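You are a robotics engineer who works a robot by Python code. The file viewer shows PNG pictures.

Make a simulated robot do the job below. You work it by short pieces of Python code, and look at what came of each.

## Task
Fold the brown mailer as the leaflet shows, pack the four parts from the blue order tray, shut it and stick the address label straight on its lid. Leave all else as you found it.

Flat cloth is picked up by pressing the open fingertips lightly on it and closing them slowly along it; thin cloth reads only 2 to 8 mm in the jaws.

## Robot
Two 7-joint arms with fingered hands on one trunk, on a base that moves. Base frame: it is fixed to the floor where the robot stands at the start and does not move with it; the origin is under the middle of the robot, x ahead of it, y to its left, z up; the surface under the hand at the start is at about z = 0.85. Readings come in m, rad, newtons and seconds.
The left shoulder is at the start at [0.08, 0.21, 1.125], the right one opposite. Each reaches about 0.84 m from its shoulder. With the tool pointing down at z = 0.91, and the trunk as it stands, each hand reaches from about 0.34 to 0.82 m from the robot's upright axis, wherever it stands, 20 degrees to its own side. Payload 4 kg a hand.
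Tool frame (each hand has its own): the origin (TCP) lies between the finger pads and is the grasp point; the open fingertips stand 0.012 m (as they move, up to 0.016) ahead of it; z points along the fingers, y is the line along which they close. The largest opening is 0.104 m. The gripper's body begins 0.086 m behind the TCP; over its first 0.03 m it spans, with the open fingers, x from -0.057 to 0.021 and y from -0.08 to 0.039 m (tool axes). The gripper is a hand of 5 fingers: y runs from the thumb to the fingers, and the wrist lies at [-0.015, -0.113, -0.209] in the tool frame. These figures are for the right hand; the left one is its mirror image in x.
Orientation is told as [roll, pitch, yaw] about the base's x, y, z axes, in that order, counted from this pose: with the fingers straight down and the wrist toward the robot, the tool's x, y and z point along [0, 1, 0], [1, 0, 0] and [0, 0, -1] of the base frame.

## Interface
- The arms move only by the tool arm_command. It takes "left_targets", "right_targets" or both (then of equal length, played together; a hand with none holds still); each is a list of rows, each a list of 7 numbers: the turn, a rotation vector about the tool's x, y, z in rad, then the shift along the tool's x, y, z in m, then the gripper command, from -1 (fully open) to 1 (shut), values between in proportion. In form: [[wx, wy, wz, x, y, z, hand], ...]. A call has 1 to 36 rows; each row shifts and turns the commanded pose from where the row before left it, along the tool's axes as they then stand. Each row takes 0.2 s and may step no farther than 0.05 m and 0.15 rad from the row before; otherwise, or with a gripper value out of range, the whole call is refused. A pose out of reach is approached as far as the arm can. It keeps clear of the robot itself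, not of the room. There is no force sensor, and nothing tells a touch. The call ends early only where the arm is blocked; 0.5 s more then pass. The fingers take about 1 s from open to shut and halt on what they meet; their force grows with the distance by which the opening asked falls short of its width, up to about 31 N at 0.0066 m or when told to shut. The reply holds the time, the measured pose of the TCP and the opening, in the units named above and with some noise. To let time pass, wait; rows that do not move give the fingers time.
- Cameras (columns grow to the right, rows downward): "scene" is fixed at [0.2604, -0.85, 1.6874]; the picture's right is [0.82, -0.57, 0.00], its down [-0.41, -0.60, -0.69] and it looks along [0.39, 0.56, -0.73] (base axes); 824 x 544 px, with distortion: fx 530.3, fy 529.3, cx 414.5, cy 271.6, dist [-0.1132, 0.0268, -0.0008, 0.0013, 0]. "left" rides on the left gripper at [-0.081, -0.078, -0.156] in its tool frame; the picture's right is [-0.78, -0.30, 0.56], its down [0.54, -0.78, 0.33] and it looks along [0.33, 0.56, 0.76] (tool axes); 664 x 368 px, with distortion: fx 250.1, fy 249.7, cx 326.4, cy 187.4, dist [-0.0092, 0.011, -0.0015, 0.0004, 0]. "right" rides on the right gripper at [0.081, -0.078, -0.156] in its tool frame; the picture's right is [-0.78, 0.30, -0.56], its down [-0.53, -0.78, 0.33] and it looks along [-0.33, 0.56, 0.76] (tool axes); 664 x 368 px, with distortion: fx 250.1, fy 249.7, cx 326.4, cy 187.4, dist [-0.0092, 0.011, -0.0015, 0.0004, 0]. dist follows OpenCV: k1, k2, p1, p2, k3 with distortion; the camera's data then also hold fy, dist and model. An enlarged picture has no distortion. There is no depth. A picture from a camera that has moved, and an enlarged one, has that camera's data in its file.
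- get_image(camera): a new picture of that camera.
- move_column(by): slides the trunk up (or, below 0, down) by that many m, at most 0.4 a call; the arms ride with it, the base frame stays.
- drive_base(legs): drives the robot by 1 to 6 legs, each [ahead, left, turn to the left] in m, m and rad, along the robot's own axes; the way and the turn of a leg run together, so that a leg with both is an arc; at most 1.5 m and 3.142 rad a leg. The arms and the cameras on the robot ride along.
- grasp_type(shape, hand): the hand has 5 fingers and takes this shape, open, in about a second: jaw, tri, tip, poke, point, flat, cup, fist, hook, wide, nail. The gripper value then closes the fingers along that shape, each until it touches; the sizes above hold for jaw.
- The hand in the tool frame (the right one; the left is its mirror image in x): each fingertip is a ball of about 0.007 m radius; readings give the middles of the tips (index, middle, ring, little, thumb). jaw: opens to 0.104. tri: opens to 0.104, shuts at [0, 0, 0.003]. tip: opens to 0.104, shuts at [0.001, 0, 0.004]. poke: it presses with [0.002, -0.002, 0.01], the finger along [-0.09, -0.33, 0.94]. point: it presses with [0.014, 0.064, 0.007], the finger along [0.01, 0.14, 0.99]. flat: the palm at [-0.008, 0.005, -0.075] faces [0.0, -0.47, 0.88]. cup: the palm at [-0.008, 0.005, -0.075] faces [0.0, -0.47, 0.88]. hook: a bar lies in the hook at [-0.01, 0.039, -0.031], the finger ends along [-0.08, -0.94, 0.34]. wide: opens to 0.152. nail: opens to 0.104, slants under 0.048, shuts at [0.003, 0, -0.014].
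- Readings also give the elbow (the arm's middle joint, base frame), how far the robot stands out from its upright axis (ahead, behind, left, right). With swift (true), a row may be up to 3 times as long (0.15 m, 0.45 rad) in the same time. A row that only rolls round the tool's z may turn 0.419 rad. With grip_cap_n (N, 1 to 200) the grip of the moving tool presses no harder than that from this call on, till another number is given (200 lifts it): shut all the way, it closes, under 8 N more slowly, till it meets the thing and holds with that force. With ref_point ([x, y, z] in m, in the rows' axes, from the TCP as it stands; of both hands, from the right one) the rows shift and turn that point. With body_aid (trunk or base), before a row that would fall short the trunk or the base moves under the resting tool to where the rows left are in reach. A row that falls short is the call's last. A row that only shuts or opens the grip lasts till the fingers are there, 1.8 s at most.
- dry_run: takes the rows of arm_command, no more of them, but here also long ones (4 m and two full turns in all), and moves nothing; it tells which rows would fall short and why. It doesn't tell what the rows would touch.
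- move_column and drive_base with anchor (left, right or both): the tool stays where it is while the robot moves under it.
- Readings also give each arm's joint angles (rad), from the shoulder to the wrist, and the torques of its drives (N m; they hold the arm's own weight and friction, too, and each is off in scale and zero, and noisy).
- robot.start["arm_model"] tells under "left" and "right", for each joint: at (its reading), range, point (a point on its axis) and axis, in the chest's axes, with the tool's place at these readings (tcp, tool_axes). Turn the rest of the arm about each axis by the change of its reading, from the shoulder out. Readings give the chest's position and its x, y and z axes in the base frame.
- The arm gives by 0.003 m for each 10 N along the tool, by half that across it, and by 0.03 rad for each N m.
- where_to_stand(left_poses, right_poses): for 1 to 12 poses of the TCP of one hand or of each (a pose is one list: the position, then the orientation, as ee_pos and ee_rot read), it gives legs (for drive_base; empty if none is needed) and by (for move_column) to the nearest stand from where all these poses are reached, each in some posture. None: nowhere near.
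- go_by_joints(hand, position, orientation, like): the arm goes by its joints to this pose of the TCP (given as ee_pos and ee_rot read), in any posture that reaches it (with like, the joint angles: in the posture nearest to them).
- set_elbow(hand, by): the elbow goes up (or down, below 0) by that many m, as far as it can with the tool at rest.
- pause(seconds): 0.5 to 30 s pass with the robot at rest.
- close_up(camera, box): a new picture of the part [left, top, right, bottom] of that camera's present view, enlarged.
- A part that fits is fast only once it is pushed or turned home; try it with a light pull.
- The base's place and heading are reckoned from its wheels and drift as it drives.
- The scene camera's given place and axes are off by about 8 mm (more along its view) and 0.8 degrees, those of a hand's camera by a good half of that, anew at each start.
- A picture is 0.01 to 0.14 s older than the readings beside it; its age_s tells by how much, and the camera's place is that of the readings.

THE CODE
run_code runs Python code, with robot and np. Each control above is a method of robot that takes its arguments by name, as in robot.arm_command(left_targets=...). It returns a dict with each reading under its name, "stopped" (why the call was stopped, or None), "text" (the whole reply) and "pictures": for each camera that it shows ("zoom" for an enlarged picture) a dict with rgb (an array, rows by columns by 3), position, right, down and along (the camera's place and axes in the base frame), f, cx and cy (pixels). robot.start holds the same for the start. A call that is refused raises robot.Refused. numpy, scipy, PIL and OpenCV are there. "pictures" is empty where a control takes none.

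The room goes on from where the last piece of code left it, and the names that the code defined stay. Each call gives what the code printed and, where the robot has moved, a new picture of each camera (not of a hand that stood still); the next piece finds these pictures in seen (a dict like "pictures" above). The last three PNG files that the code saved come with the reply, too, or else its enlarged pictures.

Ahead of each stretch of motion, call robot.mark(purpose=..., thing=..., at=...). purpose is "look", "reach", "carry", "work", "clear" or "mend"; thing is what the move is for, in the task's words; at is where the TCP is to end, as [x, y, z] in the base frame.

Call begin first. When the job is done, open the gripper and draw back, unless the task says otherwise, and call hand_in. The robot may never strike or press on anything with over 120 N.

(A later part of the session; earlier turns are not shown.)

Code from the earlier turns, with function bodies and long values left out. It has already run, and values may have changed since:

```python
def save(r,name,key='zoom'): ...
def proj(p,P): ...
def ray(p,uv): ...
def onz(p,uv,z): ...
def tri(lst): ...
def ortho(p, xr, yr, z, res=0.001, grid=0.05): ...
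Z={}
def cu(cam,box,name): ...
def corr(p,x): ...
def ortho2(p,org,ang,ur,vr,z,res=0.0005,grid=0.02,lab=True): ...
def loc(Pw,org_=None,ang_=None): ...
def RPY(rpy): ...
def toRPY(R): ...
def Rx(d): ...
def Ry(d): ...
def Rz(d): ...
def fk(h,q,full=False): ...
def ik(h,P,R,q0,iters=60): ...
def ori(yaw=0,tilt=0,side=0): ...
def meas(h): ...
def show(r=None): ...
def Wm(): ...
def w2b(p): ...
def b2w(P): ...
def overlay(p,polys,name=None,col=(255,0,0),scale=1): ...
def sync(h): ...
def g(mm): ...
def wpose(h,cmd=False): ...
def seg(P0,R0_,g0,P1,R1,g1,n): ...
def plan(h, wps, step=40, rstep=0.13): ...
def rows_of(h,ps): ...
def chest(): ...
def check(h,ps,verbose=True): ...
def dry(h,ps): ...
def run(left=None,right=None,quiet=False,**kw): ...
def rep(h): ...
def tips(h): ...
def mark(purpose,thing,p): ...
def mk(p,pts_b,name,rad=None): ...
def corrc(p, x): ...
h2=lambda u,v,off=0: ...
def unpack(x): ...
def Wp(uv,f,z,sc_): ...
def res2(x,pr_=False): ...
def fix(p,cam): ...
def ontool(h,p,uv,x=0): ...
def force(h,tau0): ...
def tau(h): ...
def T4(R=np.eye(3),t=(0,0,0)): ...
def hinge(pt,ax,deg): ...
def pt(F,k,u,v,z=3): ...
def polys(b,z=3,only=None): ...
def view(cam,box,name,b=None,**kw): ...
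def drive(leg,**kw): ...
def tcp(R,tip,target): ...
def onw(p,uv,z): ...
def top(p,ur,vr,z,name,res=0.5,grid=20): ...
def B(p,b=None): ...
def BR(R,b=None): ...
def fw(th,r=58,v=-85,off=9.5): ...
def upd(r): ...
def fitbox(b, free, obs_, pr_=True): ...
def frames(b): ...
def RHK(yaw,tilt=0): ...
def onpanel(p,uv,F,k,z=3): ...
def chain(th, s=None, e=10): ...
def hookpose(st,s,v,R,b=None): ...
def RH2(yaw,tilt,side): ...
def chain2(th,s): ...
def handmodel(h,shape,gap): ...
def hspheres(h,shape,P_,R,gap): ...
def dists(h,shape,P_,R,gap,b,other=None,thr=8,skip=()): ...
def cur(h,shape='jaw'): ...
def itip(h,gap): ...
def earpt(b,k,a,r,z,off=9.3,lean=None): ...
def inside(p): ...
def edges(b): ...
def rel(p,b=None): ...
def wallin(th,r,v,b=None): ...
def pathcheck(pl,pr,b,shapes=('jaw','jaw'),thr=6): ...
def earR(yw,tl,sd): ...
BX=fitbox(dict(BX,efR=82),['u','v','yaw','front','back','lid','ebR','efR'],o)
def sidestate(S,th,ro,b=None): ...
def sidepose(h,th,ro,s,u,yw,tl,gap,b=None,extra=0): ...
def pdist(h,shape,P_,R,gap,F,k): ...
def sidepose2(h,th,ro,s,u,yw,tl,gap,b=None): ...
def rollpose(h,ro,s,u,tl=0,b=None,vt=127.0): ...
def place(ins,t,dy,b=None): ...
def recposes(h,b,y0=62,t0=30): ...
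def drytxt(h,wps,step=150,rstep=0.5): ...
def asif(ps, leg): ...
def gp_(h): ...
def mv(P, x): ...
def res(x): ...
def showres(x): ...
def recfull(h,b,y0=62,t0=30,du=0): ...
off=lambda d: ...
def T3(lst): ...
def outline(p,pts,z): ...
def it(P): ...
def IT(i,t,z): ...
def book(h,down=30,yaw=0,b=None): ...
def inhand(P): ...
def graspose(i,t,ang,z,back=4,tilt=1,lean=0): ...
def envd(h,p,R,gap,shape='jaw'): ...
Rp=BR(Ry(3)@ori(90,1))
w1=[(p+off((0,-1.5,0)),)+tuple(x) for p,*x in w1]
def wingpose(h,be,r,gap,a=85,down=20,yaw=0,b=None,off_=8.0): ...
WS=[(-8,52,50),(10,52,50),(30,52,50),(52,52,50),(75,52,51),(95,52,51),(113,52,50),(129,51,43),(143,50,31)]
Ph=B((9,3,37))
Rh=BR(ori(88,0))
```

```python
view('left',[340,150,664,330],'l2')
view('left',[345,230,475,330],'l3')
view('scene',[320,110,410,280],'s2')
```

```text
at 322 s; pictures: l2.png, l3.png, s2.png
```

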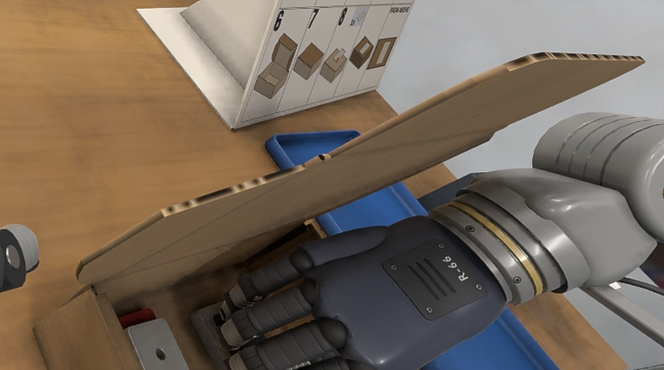

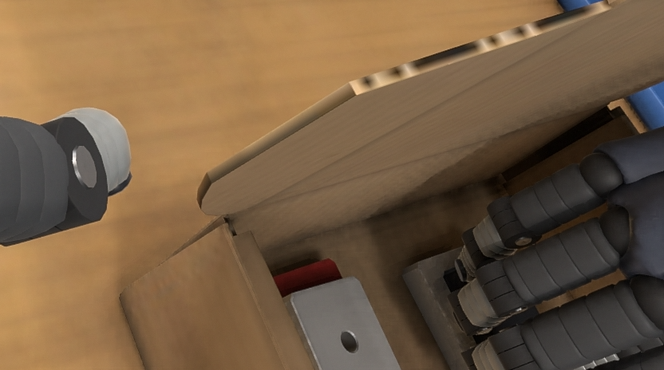

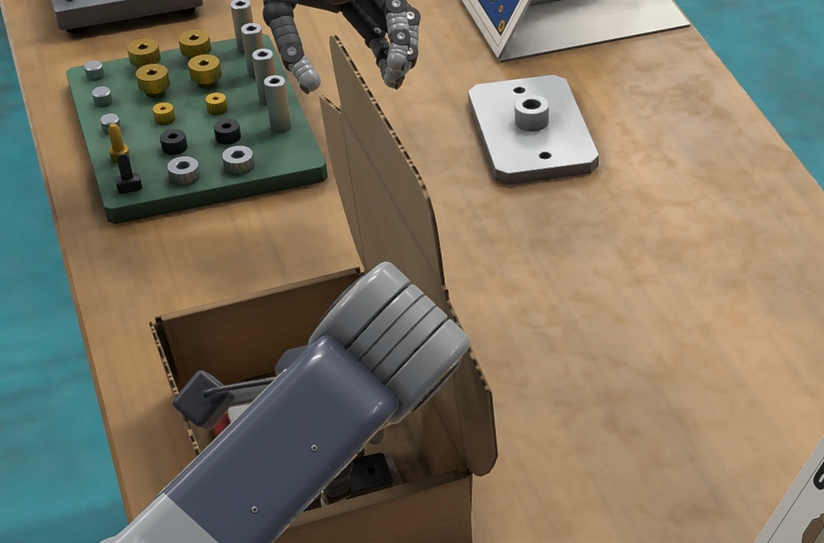

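```python
obs=[(Z['l3'],(353,89),'wL',(261,166.7,1.5)),(Z['l3'],(207,175),'wL',(212,166.7,0)),(Z['l3'],(120,296),'sL',(75,116.5,0)),(Z['l3'],(226,221),'sL',(75.3,187.8,0)),(Z['l2'],(303,169),'wL',(284,105,1.5)),(Z['l2'],(323,157),'tuck',(290,100.5,1.5)),
(Z['l2'],(541,56),'tuck',(355,85,1.5)),(Z['l2'],(644,60),'tuck',(355,-85,1.5)),(Z['l2'],(495,133),'tuck',(290,-100.5,1.5)),(Z['l3'],(229,220),'back',(146,112.5,1.5)),
(Z['s2'],(321,96),'wL',(261,166.7,1.5)),(Z['s2'],(335,36),'tuck',(355,85,1.5)),(Z['s2'],(427,192),'tuck',(355,-85,1.5)),(Z['s2'],(489,391),'wR',(261,-166.7,1.5)),(Z['s2'],(156,317),'sL',(-75.3,187.8,0)),(Z['s2'],(359,267),'sL',(75.3,187.8,0)),(Z['s2'],(470,475),'sR',(75.3,-187.8,0)),(Z['s2'],(150,323),'front',(-145.3,112.5,1.5))]
b2=fitbox(BX,['u','v','yaw','front','back','lid','tuck','wL','wR'],obs)
view('left',[340,150,664,330],'l2',b2)
view('right',[0,0,664,368],'r1',b2)
```

```text
{'u': -114.8, 'v': -62.1, 'yaw': 11.1, 'front': 88.1, 'back': 89.5, 'lid': 1.9, 'tuck': 2.1, 'wL': -0.8, 'wR': -5.7} res [ 4.1  5.5  7.3  8.8  3.3  2.5  4.7  4.4  8.7  1.8  4.6  5.   9.2  7.8
  4.6  4.2 10.2  4.3]
at 322 s; pictures: l2.png, r1.png
```

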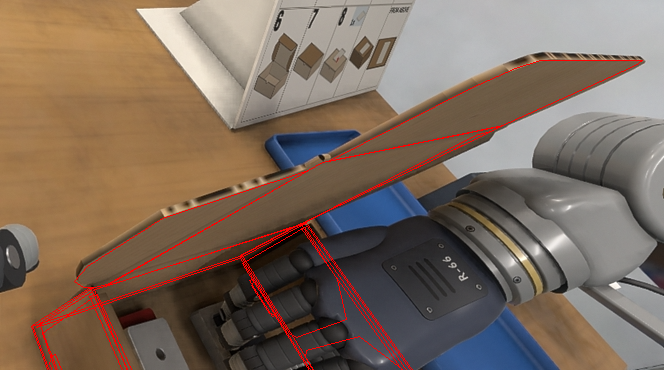

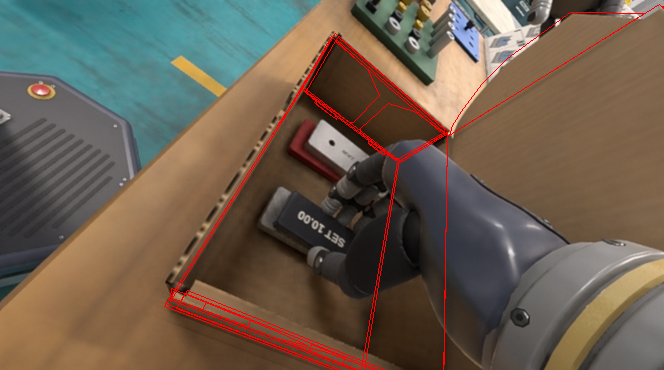

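```python
BX.update(u=-115.2,v=-61.5,yaw=11.0,front=86.5,back=89.2,lid=2.2,tuck=2.0)
pc,Rc=wpose('right',True); print(np.round(rel(pc),1))
Rh=BR(Ry(-3)@ori(88,0))
for u in (6,9,12): print(u,dists('right','jaw',B((u,4,37)),Rh,67,BX,thr=18))
wr=[(pc,Rc,g(43),2),(pc+off((0,1,14)),BR(Ry(1)@ori(90,1)),g(46),1),(B((3,-18,52)),BR(Ry(-1)@ori(89,0)),g(60),1),(B((8,4,49)),Rh,g(67),1),(B((8,4,39)),Rh,g(67),1),(B((8,4,31)),Rh,g(67),1),(B((8,4,31)),Rh,g(67),1)]
WP=[wingpose('left',be,r,gp) for be,r,gp in WS]
p0,R0_=WP[0][:2]
wl=[(p0+off((4,28,4)),R0_,g(50),4),(p0,R0_,g(50),2)]
t=drytxt('left',wl+[(p,R,g(gp),1) for p,R,gp,bb in WP[1:]],45,0.14); print(t)
if 'every' in t:
    mark('reach','mailer lid left wing',p0)
    run(plan('left',wl),plan('right',wr))
    print([np.round(rel(t),1) for t in tips('right')])
    view('left',[300,150,664,368],'l2',BX)
    view('right',[200,0,600,340],'r2')
```

```text
[ -2.6 -38.   28.3]
6 {'back': ('little', 17), 'lid': ('little', 13), 'tuck': ('wrist', 11)}
9 {'back': ('little', 14), 'lid': ('little', 10), 'tuck': ('wrist', 8)}
12 {'back': ('little', 11), 'lid': ('little', 7), 'tuck': ('wrist', 5), 'wR': ('wrist', 16)}
left dry: every row is in reach
left at [-25.9 116.2 159.6] err [-1.1 -0.4  0.4] rot err [ 0.3 -0.2  0.1] gap 48.8 q [ 0.7   0.97 -0.77  1.22  1.59 -1.    0.47]
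right at [-109.2  -56.4   37.1] err [-1.1 -0.4  6.1] rot err [ 0.4 -0.2 -0. ] gap 66.9 q [ 0.38  1.3  -1.25  1.19  1.66 -1.28 -0.91]
[array([ 2.9, 44.1, 33.2]), array([19.6, 44.1, 34.4]), array([36.3, 43.8, 39.8]), array([50.2, 44.5, 51.4]), array([  5.3, -38. ,  34.3])]
at 324 s; pictures: scene, right, left, l2.png, r2.png
```

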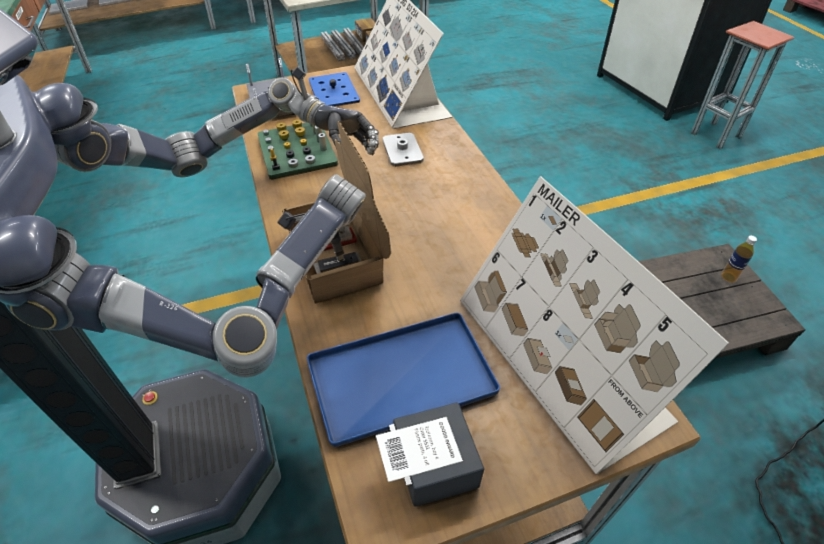

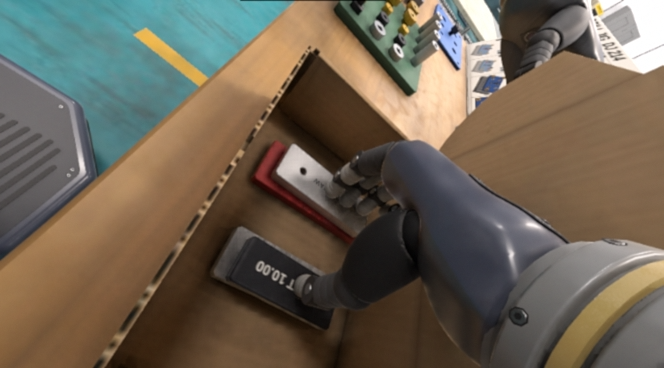

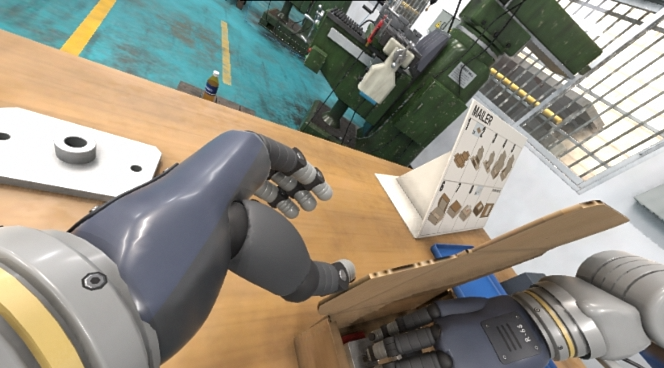

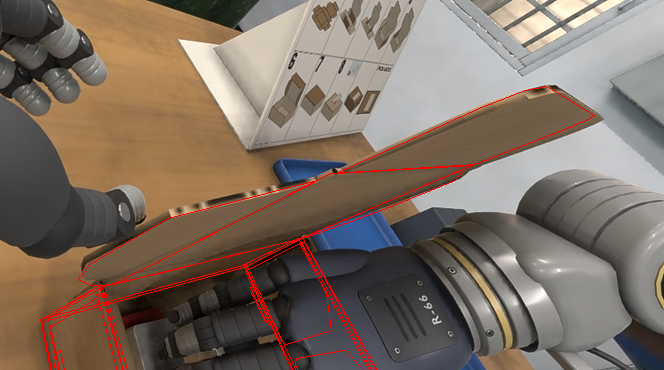

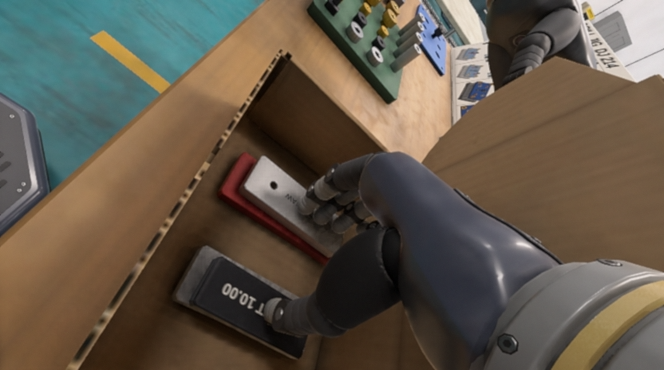

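```python
wl=[(p,R,g(gp),1) for p,R,gp,bb in WP[1:7]]
mark('work','mailer lid left wing',wl[-1][0])
run(plan('left',wl),None)
view('left',[230,100,664,368],'l2',WP[6][3])
view('right',[250,0,560,200],'r2',WP[6][3])
rep('right')
```

```text
left at [-83.   42.5 159.9] err [-2.3  1.2  2.4] rot err [-0.2 -0.2 -0.2] gap 52.5 q [ 0.78  0.83 -0.9   1.59  1.38 -0.92  0.75]
right at [-109.1  -56.4   37.2] err [-1.  -0.4  6.2] rot err [ 0.1 -0.3 -0.2] gap 70.1 q [ 0.38  1.3  -1.26  1.19  1.66 -1.28 -0.9 ]
at 325 s; pictures: scene, right, left, l2.png, r2.png
```

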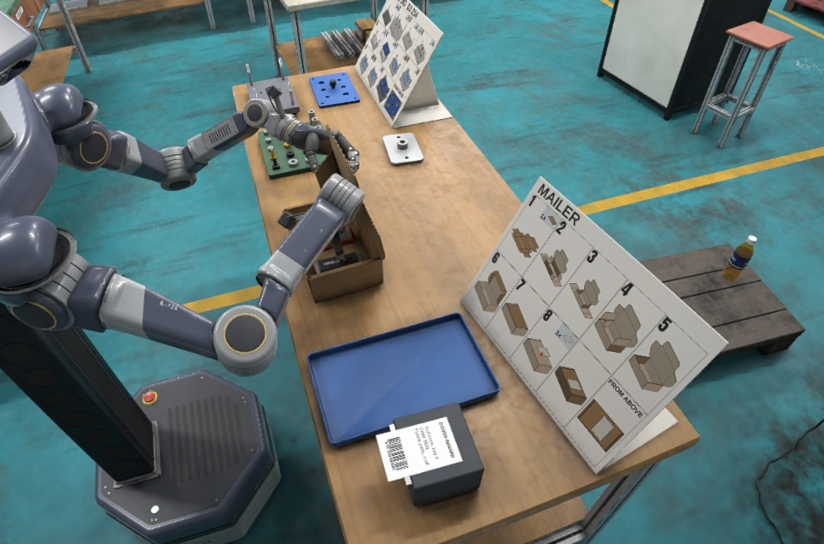

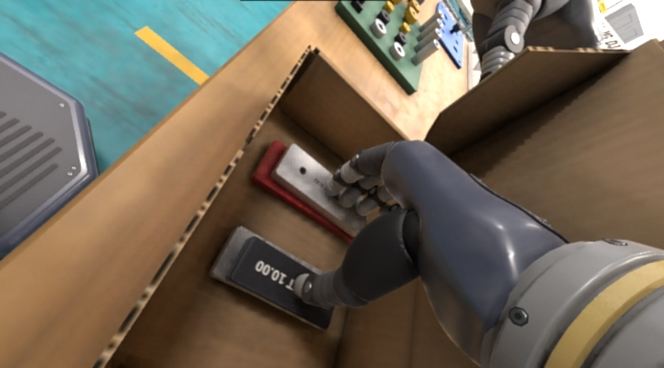

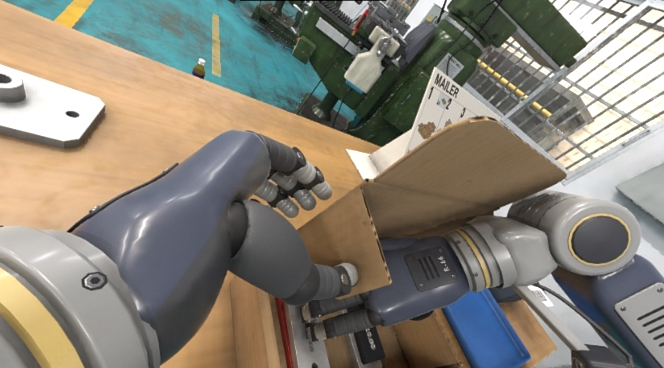

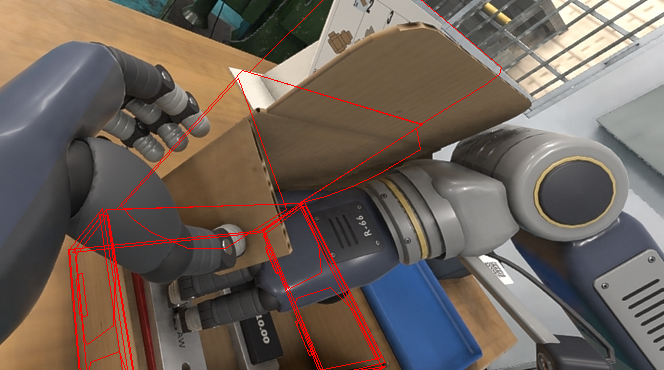

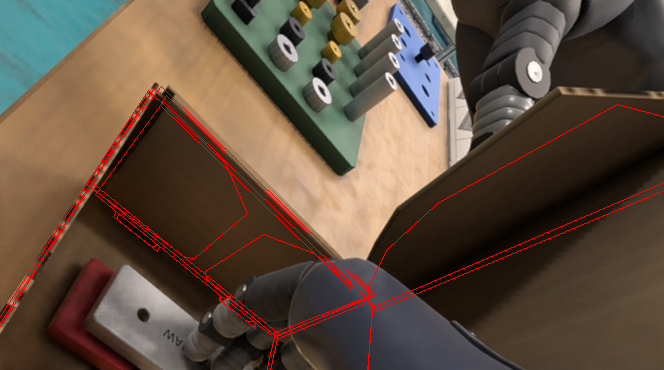

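```python
wl=[(p,R,g(gp),1) for p,R,gp,bb in WP[7:]]; wl.append(wl[-1])
mark('work','mailer lid left wing',wl[-1][0])
run(plan('left',wl),None)
print([np.round(rel(t),1) for t in tips('left')])
view('left',[270,130,480,330],'l2')
view('right',[400,0,664,170],'r2')
view('scene',[305,100,405,270],'s2')
```

```text
left at [-73.3  21.1 158.5] err [-1.5  1.4  0.6] rot err [-0.1 -0.3 -0.2] gap 37.6 q [ 0.72  0.84 -0.91  1.58  1.33 -0.88  0.8 ]
[array([ 79.6,  67.4, 162.7]), array([ 82. ,  74. , 148.1]), array([ 82.2,  82.5, 132.1]), array([ 82.7,  98.9, 121.5]), array([ 30.9,  70.7, 157. ])]
at 327 s; pictures: scene, left, l2.png, r2.png, s2.png
```

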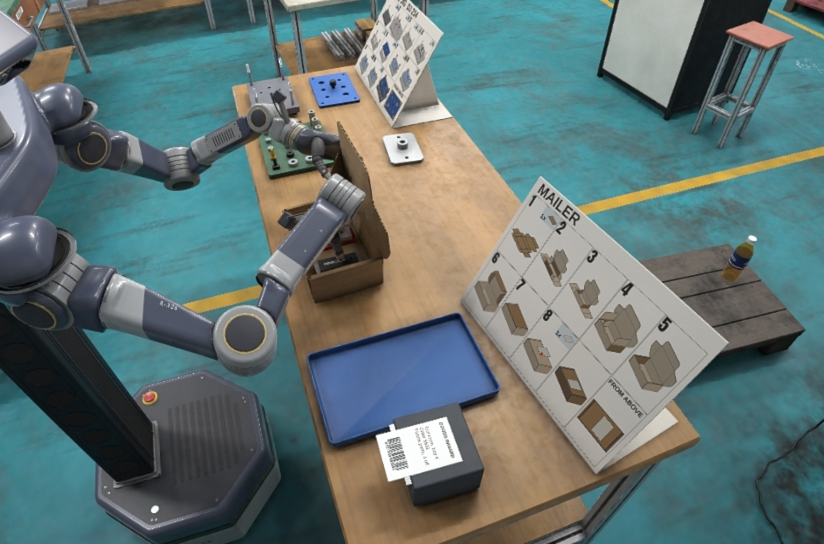

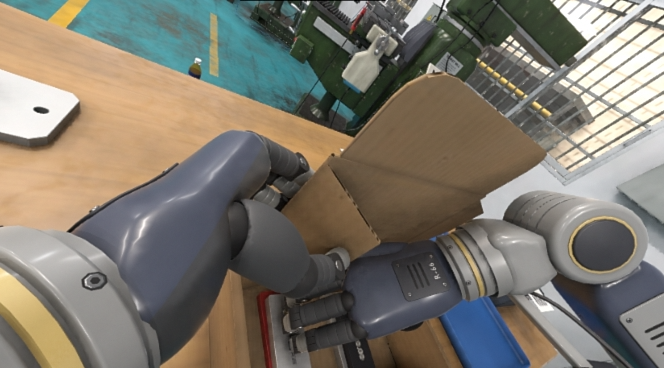

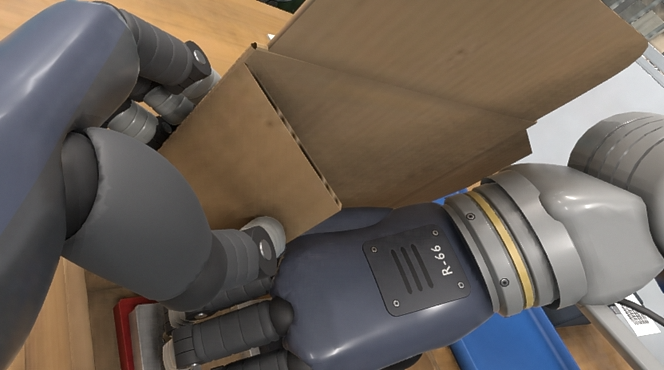

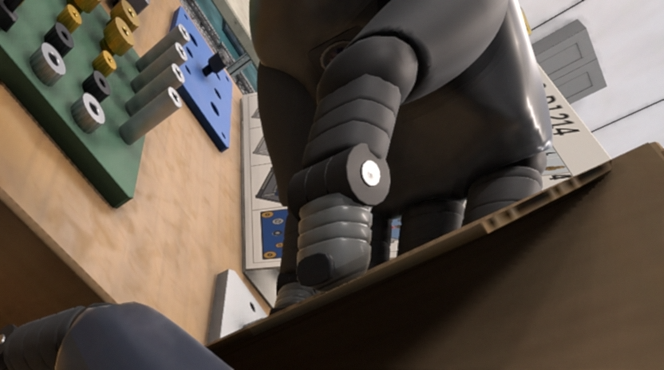

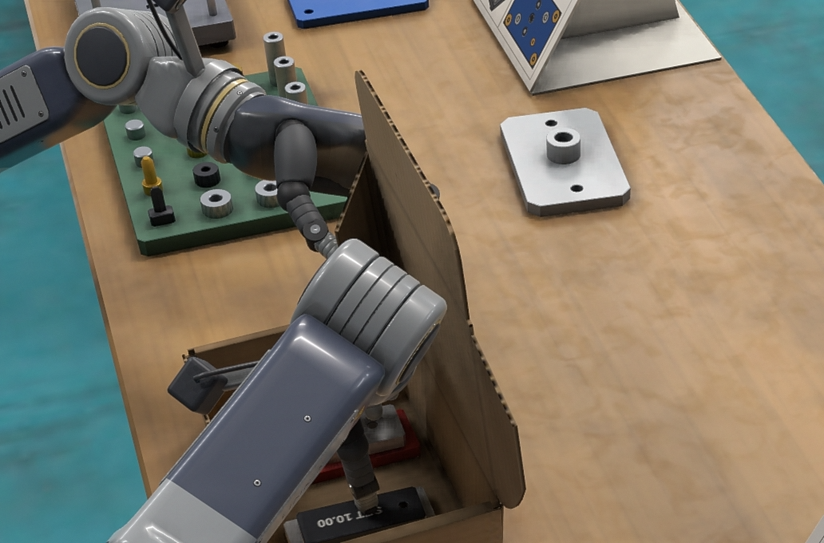

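```python
obs=[(Z['l2'],(341,207),'wL',(261,166.7,0)),(Z['l2'],(246,64),'wL',(284,105,0)),(Z['l2'],(270,50),'tuck',(290,100.5,3)),(Z['l2'],(532,121),'tuck',(290,-100.5,3)),(Z['l2'],(531,154),'wR',(261,-166.7,3)),
(Z['r2'],(485,227),'wL',(261,166.7,1.5)),(Z['r2'],(609,166),'wL',(284,105,1.5)),(Z['s2'],(359,71),'tuck',(355,85,1.5)),(Z['s2'],(516,424),'wR',(261,-166.7,1.5))]
b2=fitbox(dict(BX,wL=135),['lid','tuck','wL','wR'],obs)
print(np.round(rel(T3([(Z['l2'],(341,207)),(Z['r2'],(485,225))])[0]),1),np.round(rel(T3([(Z['l2'],(246,64)),(Z['r2'],(609,164))])[0]),1))
```

```text
{'lid': 4.1, 'tuck': -2.5, 'wL': 141.1, 'wR': -3.5} res [2.5 5.5 4.8 1.8 6.1 5.8 5.4 2.1 9.3]
[ 29.   56.5 185.8] [ 66.2 101.9 209.5]
at 327 s; pictures: none, as the robot has not moved
```

```python
wl=[(WP[7][0]+off((-2,3,0)),WP[7][1],g(50),1),(WP[6][0]+off((-4,10,0)),WP[6][1],g(62),1),(WP[5][0]+off((-6,22,2)),WP[5][1],g(66),1),(B((40,175,165)),book('left',28,12),g(70),1),(B((-30,195,165)),BR(Rx(-35)@ori(-28)),g(78)),(B((-55,150,150)),BR(Rx(-12)@ori(-48)),g(82))]
wr=[(B((8,4,31)),Rh,g(67),4),(B((4,3,52)),Rh,g(67),1),(B((-6,-4,95)),BR(Ry(-4)@ori(86)),g(62),1),(B((-14,-50,120)),BR(Ry(-4)@ori(84)),g(56)),(B((-15,-165,130)),BR(Rx(12)@ori(65)),g(50)),(B((20,-225,150)),BR(Rx(35)@ori(32)),g(50)),(B((105,-212,165)),book('right',22),g(50))]
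pl=plan('left',wl,step=45,rstep=0.145); pr=plan('right',wr,step=45,rstep=0.145); print(len(pl),len(pr))
bb=dict(BX,wL=106)
for p,R,gg,*_ in wl[1:]: print('L',np.round(rel(p)),dists('left','jaw',p,R,(1-gg)*52,bb,thr=15))
for p,R,gg,*_ in wr[1:]: print('R',np.round(rel(p)),dists('right','jaw',p,R,(1-gg)*52,bb,thr=15),envd('right',p,R,50))
WPR=[wingpose('right',be,r,gp) for be,r,gp in WS]
print(drytxt('right',wr+[(p,R,g(gp),1) for p,R,gp,bb_ in WPR],60,0.25))
for yw,ln,u in ((-55,0,-4),(-55,-3,0),(-50,0,0),(-45,0,2)):
    print(yw,ln,u,dists('left','jaw',B((u,3,37)),BR(Ry(ln)@ori(yw)),82,dict(bb,wR=141),thr=22))
```

```text
14 22
L [ 49. 104. 158.] {'lid': ('middle_tip', 5), 'wL': ('middle_tip', 6)}
L [ 47. 133. 160.] {}
L [ 40. 175. 165.] {}
L [-30. 195. 165.] {}
L [-55. 150. 150.] {}
R [ 4.  3. 52.] {'lid': ('little', 15), 'tuck': ('wrist', 12)} {'disp': ('wrist', 337), 'label': ('wrist', 352)}
R [-6. -4. 95.] {} {'disp': ('wrist', 352), 'label': ('wrist', 367)}
R [-14. -50. 120.] {} {'disp': ('wrist', 331), 'label': ('wrist', 344)}
R [ -15. -165.  130.] {} {'disp': ('wrist', 222), 'label': ('wrist', 230)}
R [  20. -225.  150.] {} {'disp': ('flange', 156), 'label': ('wrist', 163)}
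R [ 105. -212.  165.] {} {'disp': ('wrist', 109), 'label': ('wrist', 113)}
right dry: every row is in reach
-55 0 -4 {'back': ('little_tip', 8), 'lid': ('little', 10), 'wL': ('flange', 4)}
-55 -3 0 {'back': ('little_tip', 5), 'lid': ('little', 7), 'wL': ('flange', 8)}
-50 0 0 {'back': ('little_tip', 3), 'lid': ('little', 5), 'wL': ('flange', 7)}
-45 0 2 {'back': ('little_tip', 1), 'lid': ('little', 3), 'wL': ('palm_tip', 11)}
at 327 s; pictures: scene
```

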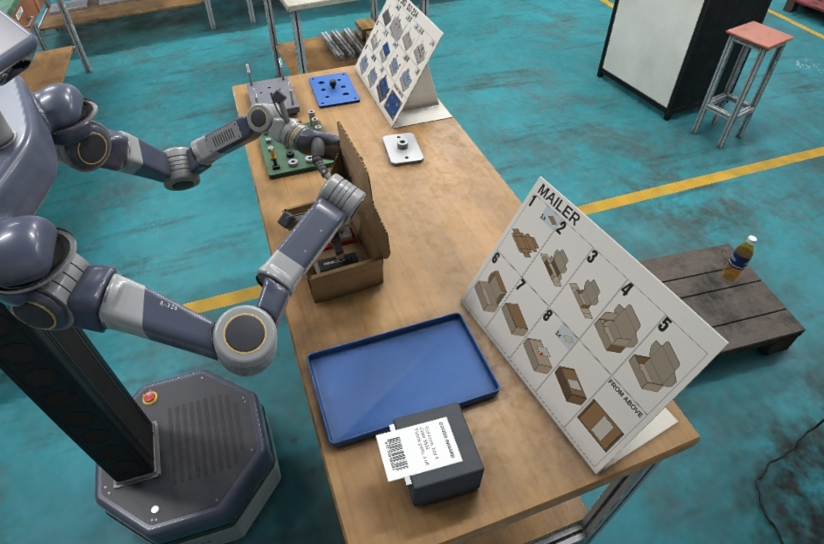

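```python
mark('clear','mailer lid left wing',wl[-1][0])
run(pl,pr)
view('scene',[270,110,420,305],'s2')
view('right',[150,150,520,368],'r2')
view('left',[100,0,480,260],'l2')
```

```text
left at [-196.9   75.4  151.4] err [0.9 0.1 1.4] rot err [0.1 0.  0.3] gap 79.3 q [ 0.9   1.19 -0.97  1.84  1.44 -1.42  0.03]
right at [  26.5 -250.4  165.8] err [-1.9 -0.8  0.8] rot err [ 0.  -0.1 -0. ] gap 50.0 q [ 0.83  1.2  -0.98  0.96  2.03 -1.11  0.18]
at 332 s; pictures: scene, right, left, s2.png, r2.png, l2.png
```

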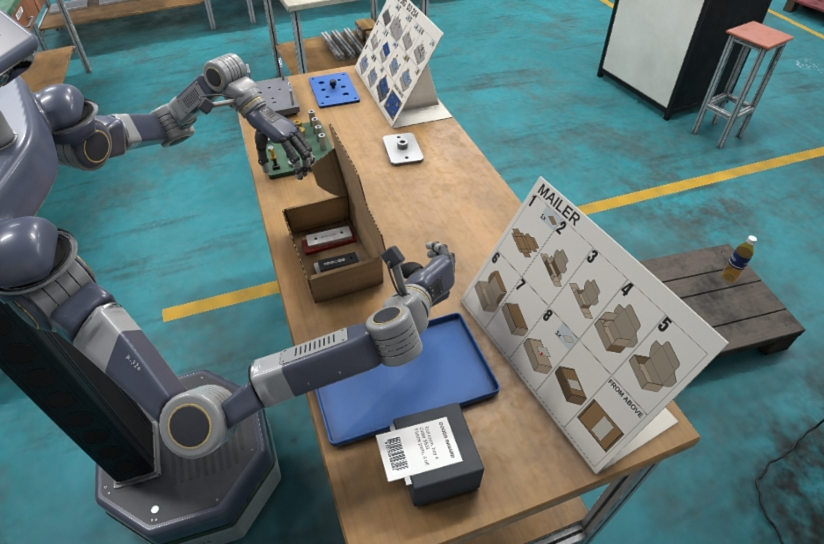

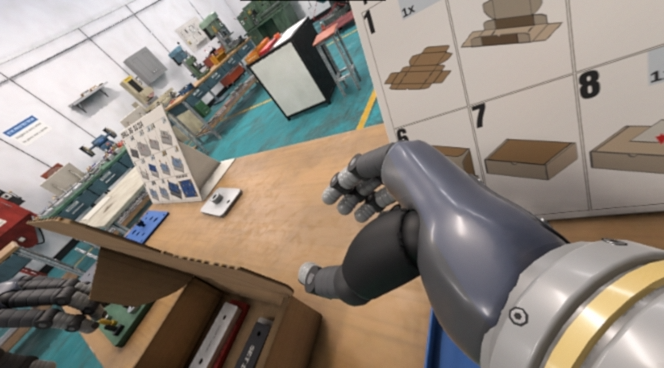

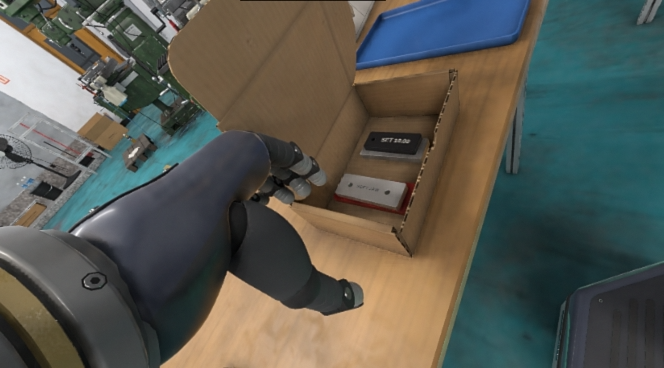

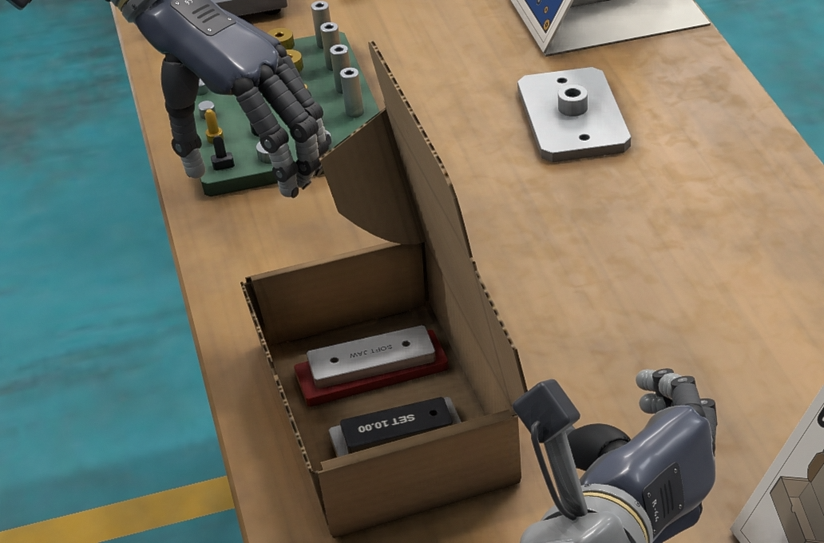

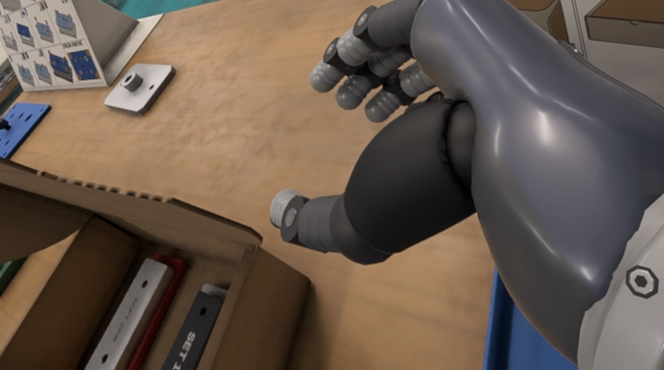

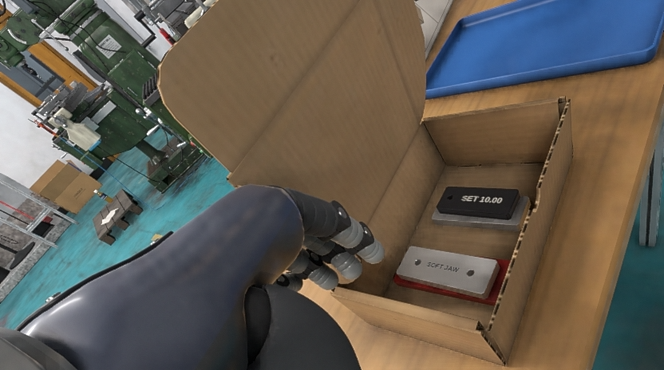

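```python
view('right',[20,200,330,368],'r2')
view('scene',[300,115,400,215],'s3')
print([np.round(onw(Z['s2'],q,0)) for q in [(735,535)]])
```

```text
[array([ 134., -240.,    0.])]
at 332 s; pictures: r2.png, s3.png
```

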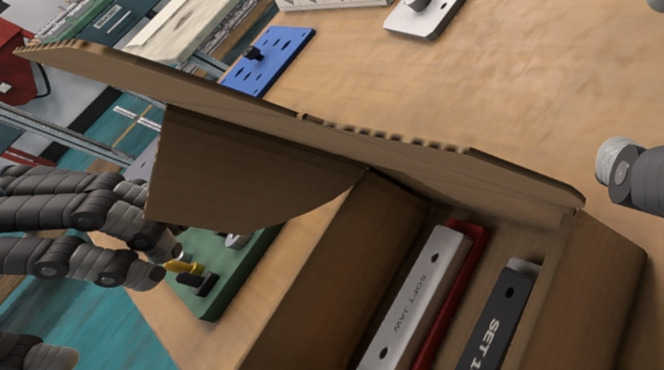

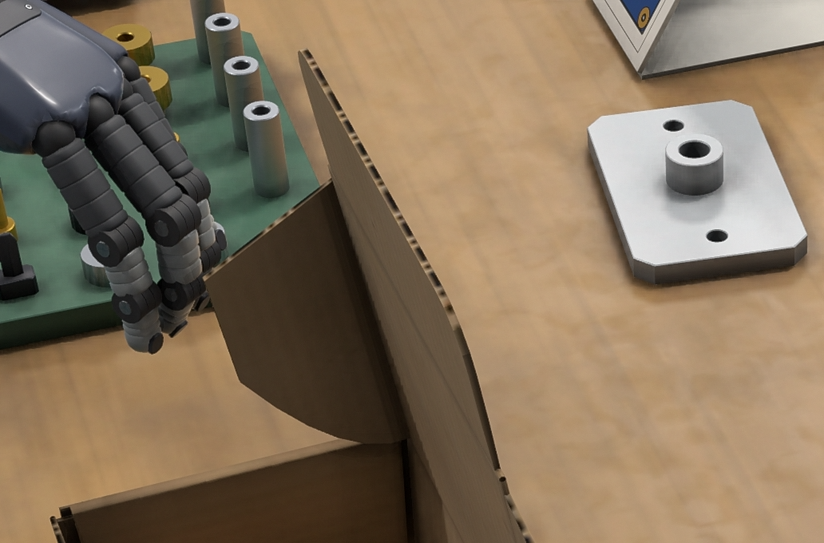

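```python
obs=[(Z['s3'],(206,279),'wL',(261,166.7,1.5)),(Z['s3'],(241,382),'wL',(212,166.7,3)),(Z['s3'],(331,179),'wL',(284,105,1.5)),(Z['s3'],(303,49),'tuck',(355,85,1.5)),(Z['s3'],(453,321),'tuck',(355,-85,1.5)),(Z['s3'],(61,507),'sL',(-75.3,187.8,0)),(Z['s3'],(54,517),'front',(-145.3,112.5,1.5)),
(Z['r2'],(145,217),'wL',(261,166.7,3)),(Z['r2'],(230,228),'wL',(212,166.7,3)),(Z['r2'],(467,151),'wR',(261,-166.7,1.5)),(Z['r2'],(581,194),'wR',(212,-166.7,0)),(Z['r2'],(300,116),'tuck',(290,-100.5,1.5)),(Z['r2'],(647,251),'sR',(75,-116.5,0)),(Z['r2'],(581,210),'sR',(75.3,-187.8,0)),(Z['r2'],(367,168),'back',(146,112.5,3)),(Z['r2'],(17,50),'tuck',(355,85,1.5)),
(Z['s2'],(333,537),'sR',(-75,-116.5,0)),(Z['s2'],(521,481),'sR',(75,-116.5,0)),(Z['s2'],(320,472),'sR',(-75.3,-187.8,0)),(Z['s2'],(311,472),'front',(-145.3,-112.5,1.5)),
(Z['l2'],(504,365),'sL',(-75,116.5,0)),(Z['l2'],(562,97),'sR',(-75.3,-187.8,0)),(Z['l2'],(568,100),'front',(-145.3,-112.5,1.5)),(Z['l2'],(487,330),'front',(-145.3,112.5,1.5)),(Z['l2'],(423,122),'back',(146,-112.5,3))]
b2=fitbox(dict(BX,wL=105),['u','v','yaw','front','back','lid','tuck','wL','wR'],obs)
view('right',[20,200,330,368],'r3',b2)
```

```text
{'u': -113.0, 'v': -61.0, 'yaw': 10.3, 'front': 86.1, 'back': 89.3, 'lid': 9.3, 'tuck': -1.5, 'wL': 88.6, 'wR': 1.6} res [ 5.1  5.3  8.2  6.5  9.8  3.9  5.3  2.7  4.3  2.9 15.8  7.1  4.6  5.8
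  7.6  8.3  5.9  7.2  6.9  3.7  3.3  1.7  1.3  3.4  1.3]
at 332 s; pictures: r3.png
```

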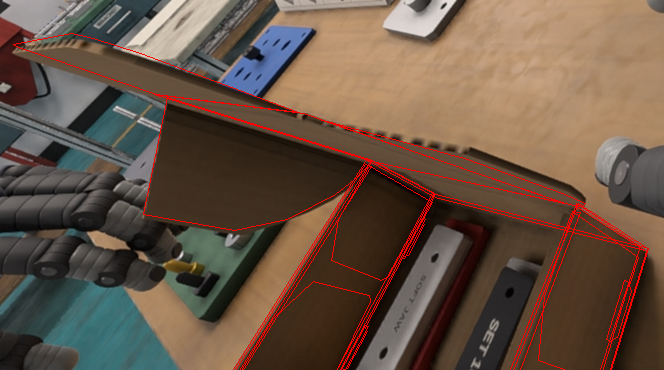

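```python
BX.update({k:b2[k] for k in ('u','v','yaw','front','back','lid','tuck','wL','wR')})
BX['wR']=-1
print('blk',[np.round(rel(onw(Z['l2'],q,25)))[:2] for q in ((445,186),(519,191),(512,215),(436,205))])
print('j1',[np.round(rel(onw(Z['l2'],q,25)))[:2] for q in ((410,246),(499,260),(486,294),(396,273))])
Rl=BR(Ry(-2)@ori(-54))
Pl=B((-6,3,37))
print(dists('left','jaw',Pl,Rl,82,dict(BX,wR=160),thr=22))
print([np.round(rel(Pl+Rl@np.array(q)))[:2] for q in ((-6,48,3),(11,48,4),(0,-48.5,2))])
wl=[(B((-45,75,140)),BR(Ry(-3)@ori(-52)),g(82)),(B((-16,14,108)),Rl,g(82)),(B((-7,3,70)),Rl,g(82),1),(B((-6,3,48)),Rl,g(82),1),(B((-6,3,38)),Rl,g(82),1),(B((-6,3,31)),Rl,g(82),1),(B((-6,3,31)),Rl,g(82),1)]
for p,R,gg,*_ in wl: print('L',np.round(rel(p)),dists('left','jaw',p,R,82,BX,thr=15))
WSR=[(-10,54,50),(10,54,50),(30,55,52),(52,56,54),(75,56,56),(95,55,56),(113,53,53),(129,52,45),(143,50,33),(153,50,24),(160,50,17)]
WPR=[wingpose('right',be,r,gp,a=78) for be,r,gp in WSR]
for p,R,gp,bb in WPR:
    bb['wR']=max(bb['wR'],0); print(round(bb['wR']),np.round(rel(p)),dists('right','jaw',p,R,gp,bb,other=('left','jaw',Pl,Rl,82),thr=12))
print(cur('left')[0:2])
```

```text
blk [array([ 41., -57.]), array([-45., -50.]), array([-47., -20.]), array([ 41., -29.])]
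j1 [array([49., 27.]), array([-51.,  30.]), array([-51.,  65.]), array([50., 62.])]
{'back': ('little_tip', 11), 'lid': ('little', 12), 'wL': ('flange', 10)}
[array([ 17., -39.]), array([ 31., -29.]), array([-34.,  42.])]
L [-45.  75. 140.] {}
L [-16.  14. 108.] {'lid': ('little', 11)}
L [-7.  3. 70.] {'lid': ('little', 8)}
L [-6.  3. 48.] {'back': ('little_tip', 11), 'lid': ('little', 10), 'wL': ('flange', 13)}
L [-6.  3. 38.] {'back': ('little_tip', 11), 'lid': ('little', 12), 'wL': ('flange', 10)}
L [-6.  3. 31.] {'back': ('little_tip', 11), 'lid': ('little', 13), 'wL': ('flange', 9)}
L [-6.  3. 31.] {'back': ('little_tip', 11), 'lid': ('little', 13), 'wL': ('flange', 9)}
0 [ 115. -159.  154.] {'wR': ('thumb', 5)}
10 [  96. -162.  151.] {'wR': ('thumb', -1)}
30 [  78. -160.  148.] {'wR': ('thumb_tip', 0)}
52 [  60. -149.  145.] {'wR': ('thumb_tip', 0)}
75 [  47. -130.  143.] {'wR': ('thumb_tip', 0)}
95 [  43. -111.  143.] {'lid': ('middle_tip', 4), 'wR': ('thumb_tip', 0)}
113 [ 45. -94. 143.] {'lid': ('ring_tip', 2), 'wR': ('thumb_tip', 0)}
129 [ 47. -80. 144.] {'lid': ('little_tip', 0), 'wR': ('thumb_tip', 0)}
143 [ 50. -71. 145.] {'lid': ('little_tip', -4), 'wR': ('little_tip', -2)}
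153 [ 52. -65. 146.] {'lid': ('little_tip', -6), 'wR': ('little', -1)}
160 [ 54. -62. 147.] {'lid': ('little_tip', -7), 'wR': ('little_tip', -2)}
('left', 'jaw')
at 332 s; pictures: none, as the robot has not moved
```

```python
def wingpose(h,be,r,gap,a=85,down=20,yaw=0,b=None,off_=8.0):
    b=dict(b or BX); S='L' if h=='left' else 'R'; s=1 if h=='left' else -1
    b['w'+S]=be; F=frames(b); ln=b['back']+b['lid']-90
    c=pt(F,'w'+S,146+a,s*(105+r),-off_); R=BR(Ry(-ln)@Rz(-s*yaw)@Rx(-s*(90-down))@ori(0),b)
    return c-R@np.array([0,-(gap/2+7.5),2.5]),R,gap,b
WPR=[wingpose('right',be,r,gp,a=80) for be,r,gp in WSR]
Pl=B((-5,-1,37))
for p,R,gp,bb in WPR[5:]: print(round(bb['wR']),np.round(rel(p)),dists('right','jaw',p,R,gp,bb,other=('left','jaw',Pl,Rl,82),thr=12),dists('left','jaw',Pl,Rl,82,bb,thr=25).get('wR'))
wl=[(p+off((1,-4,0)),)+tuple(x) for p,*x in wl]
p0,R0_=WPR[0][:2]
wr=[(p0+off((3,-24,3)),R0_,g(50),4),(p0,R0_,g(50),2)]
t=drytxt('right',wr+[(p,R,g(gp),1) for p,R,gp,bb in WPR[1:]],45,0.14); print(t); t2=drytxt('left',wl,45,0.14); print(t2)
if 'every' in t and 'every' in t2:
    mark('reach','mailer lid right wing',p0)
    run(plan('left',wl,step=45),plan('right',wr))
    print([np.round(rel(t),1) for t in tips('left')])
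    view('right',[20,150,400,368],'r2',BX)
    view('left',[150,0,480,340],'l2')
```

```text
95 [  43. -111.  150.] {'lid': ('index_tip', 5), 'wR': ('thumb_tip', 0)} None
113 [ 44. -94. 150.] {'lid': ('middle_tip', 5), 'wR': ('thumb_tip', 0)} None
129 [ 46. -80. 150.] {'lid': ('index_tip', 4), 'wR': ('thumb_tip', 0)} None
143 [ 49. -71. 151.] {'lid': ('middle_tip', 0), 'wR': ('thumb_tip', 0)} None
153 [ 51. -65. 151.] {'lid': ('index_tip', -2), 'wR': ('thumb_tip', 0)} None
160 [ 53. -62. 151.] {'lid': ('index_tip', -4), 'wR': ('thumb_tip', 0)} None
right dry: every row is in reach
left dry: every row is in reach
left at [-119.9  -64.9   36.1] err [-2.1 -2.   5.1] rot err [ 0.4  0.2 -0. ] gap 80.9 q [ 0.39  1.21 -1.28  1.51  1.08 -1.17  0.1 ]
right at [  26.6 -199.3  161.5] err [-1.1 -2.3  0.9] rot err [ 0.1  0.1 -0.3] gap 50.2 q [ 0.78  1.08 -0.95  1.06  1.99 -0.94  0.09]
[array([ 16.6, -45.1,  32.1]), array([ 30. , -35.3,  33.9]), array([ 42.4, -25.3,  38. ]), array([ 55.4, -16.8,  53.4]), array([-36.6,  37.7,  32.9])]
at 335 s; pictures: scene, right, left, r2.png, l2.png
```

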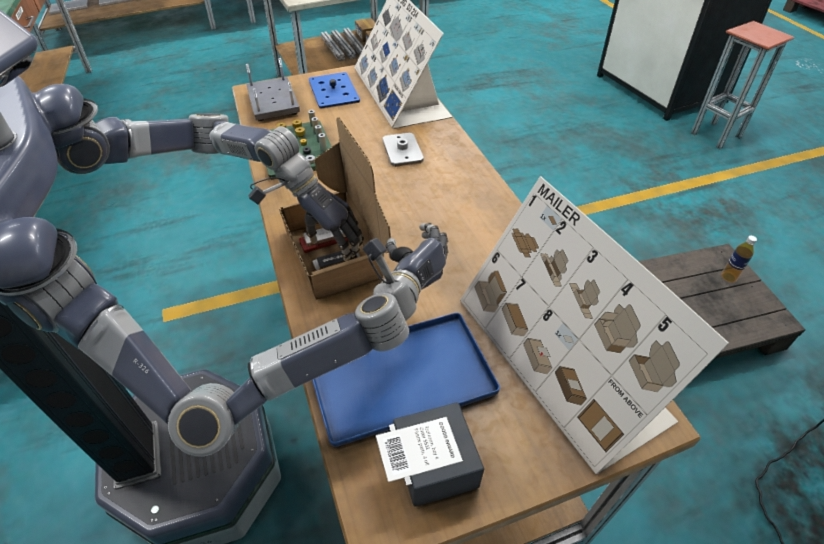

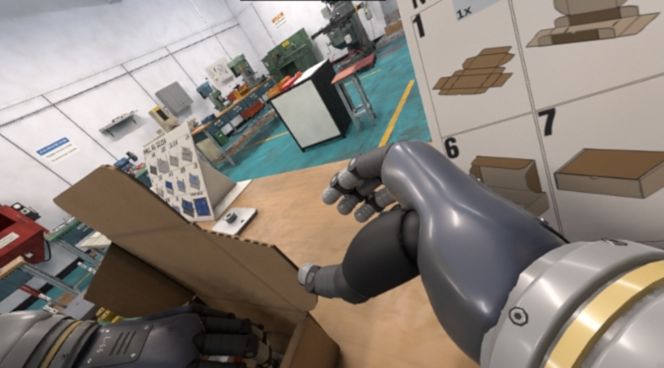

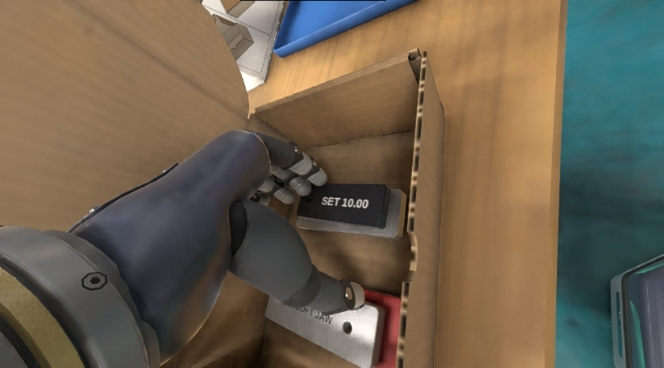

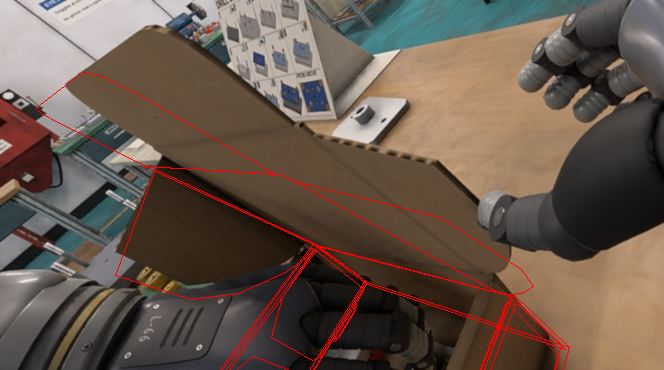

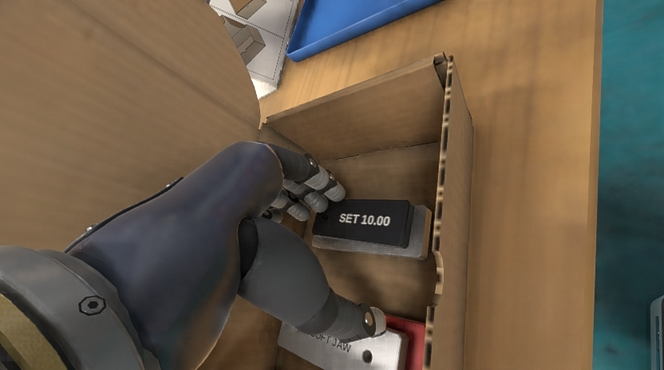

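```python
view('right',[40,150,360,368],'r2')
view('scene',[270,110,420,305],'s2')
view('right',[250,220,360,330],'r3')
print([np.round(rel(t),1) for t in tips('right')])
```

```text
[array([ 144.1, -155.2,  170.2]), array([ 146. , -161.4,  154.4]), array([ 149.3, -171.8,  140.7]), array([ 151.8, -187.1,  130.3]), array([  80.7, -157. ,  155.7])]
at 335 s; pictures: r2.png, s2.png, r3.png
```

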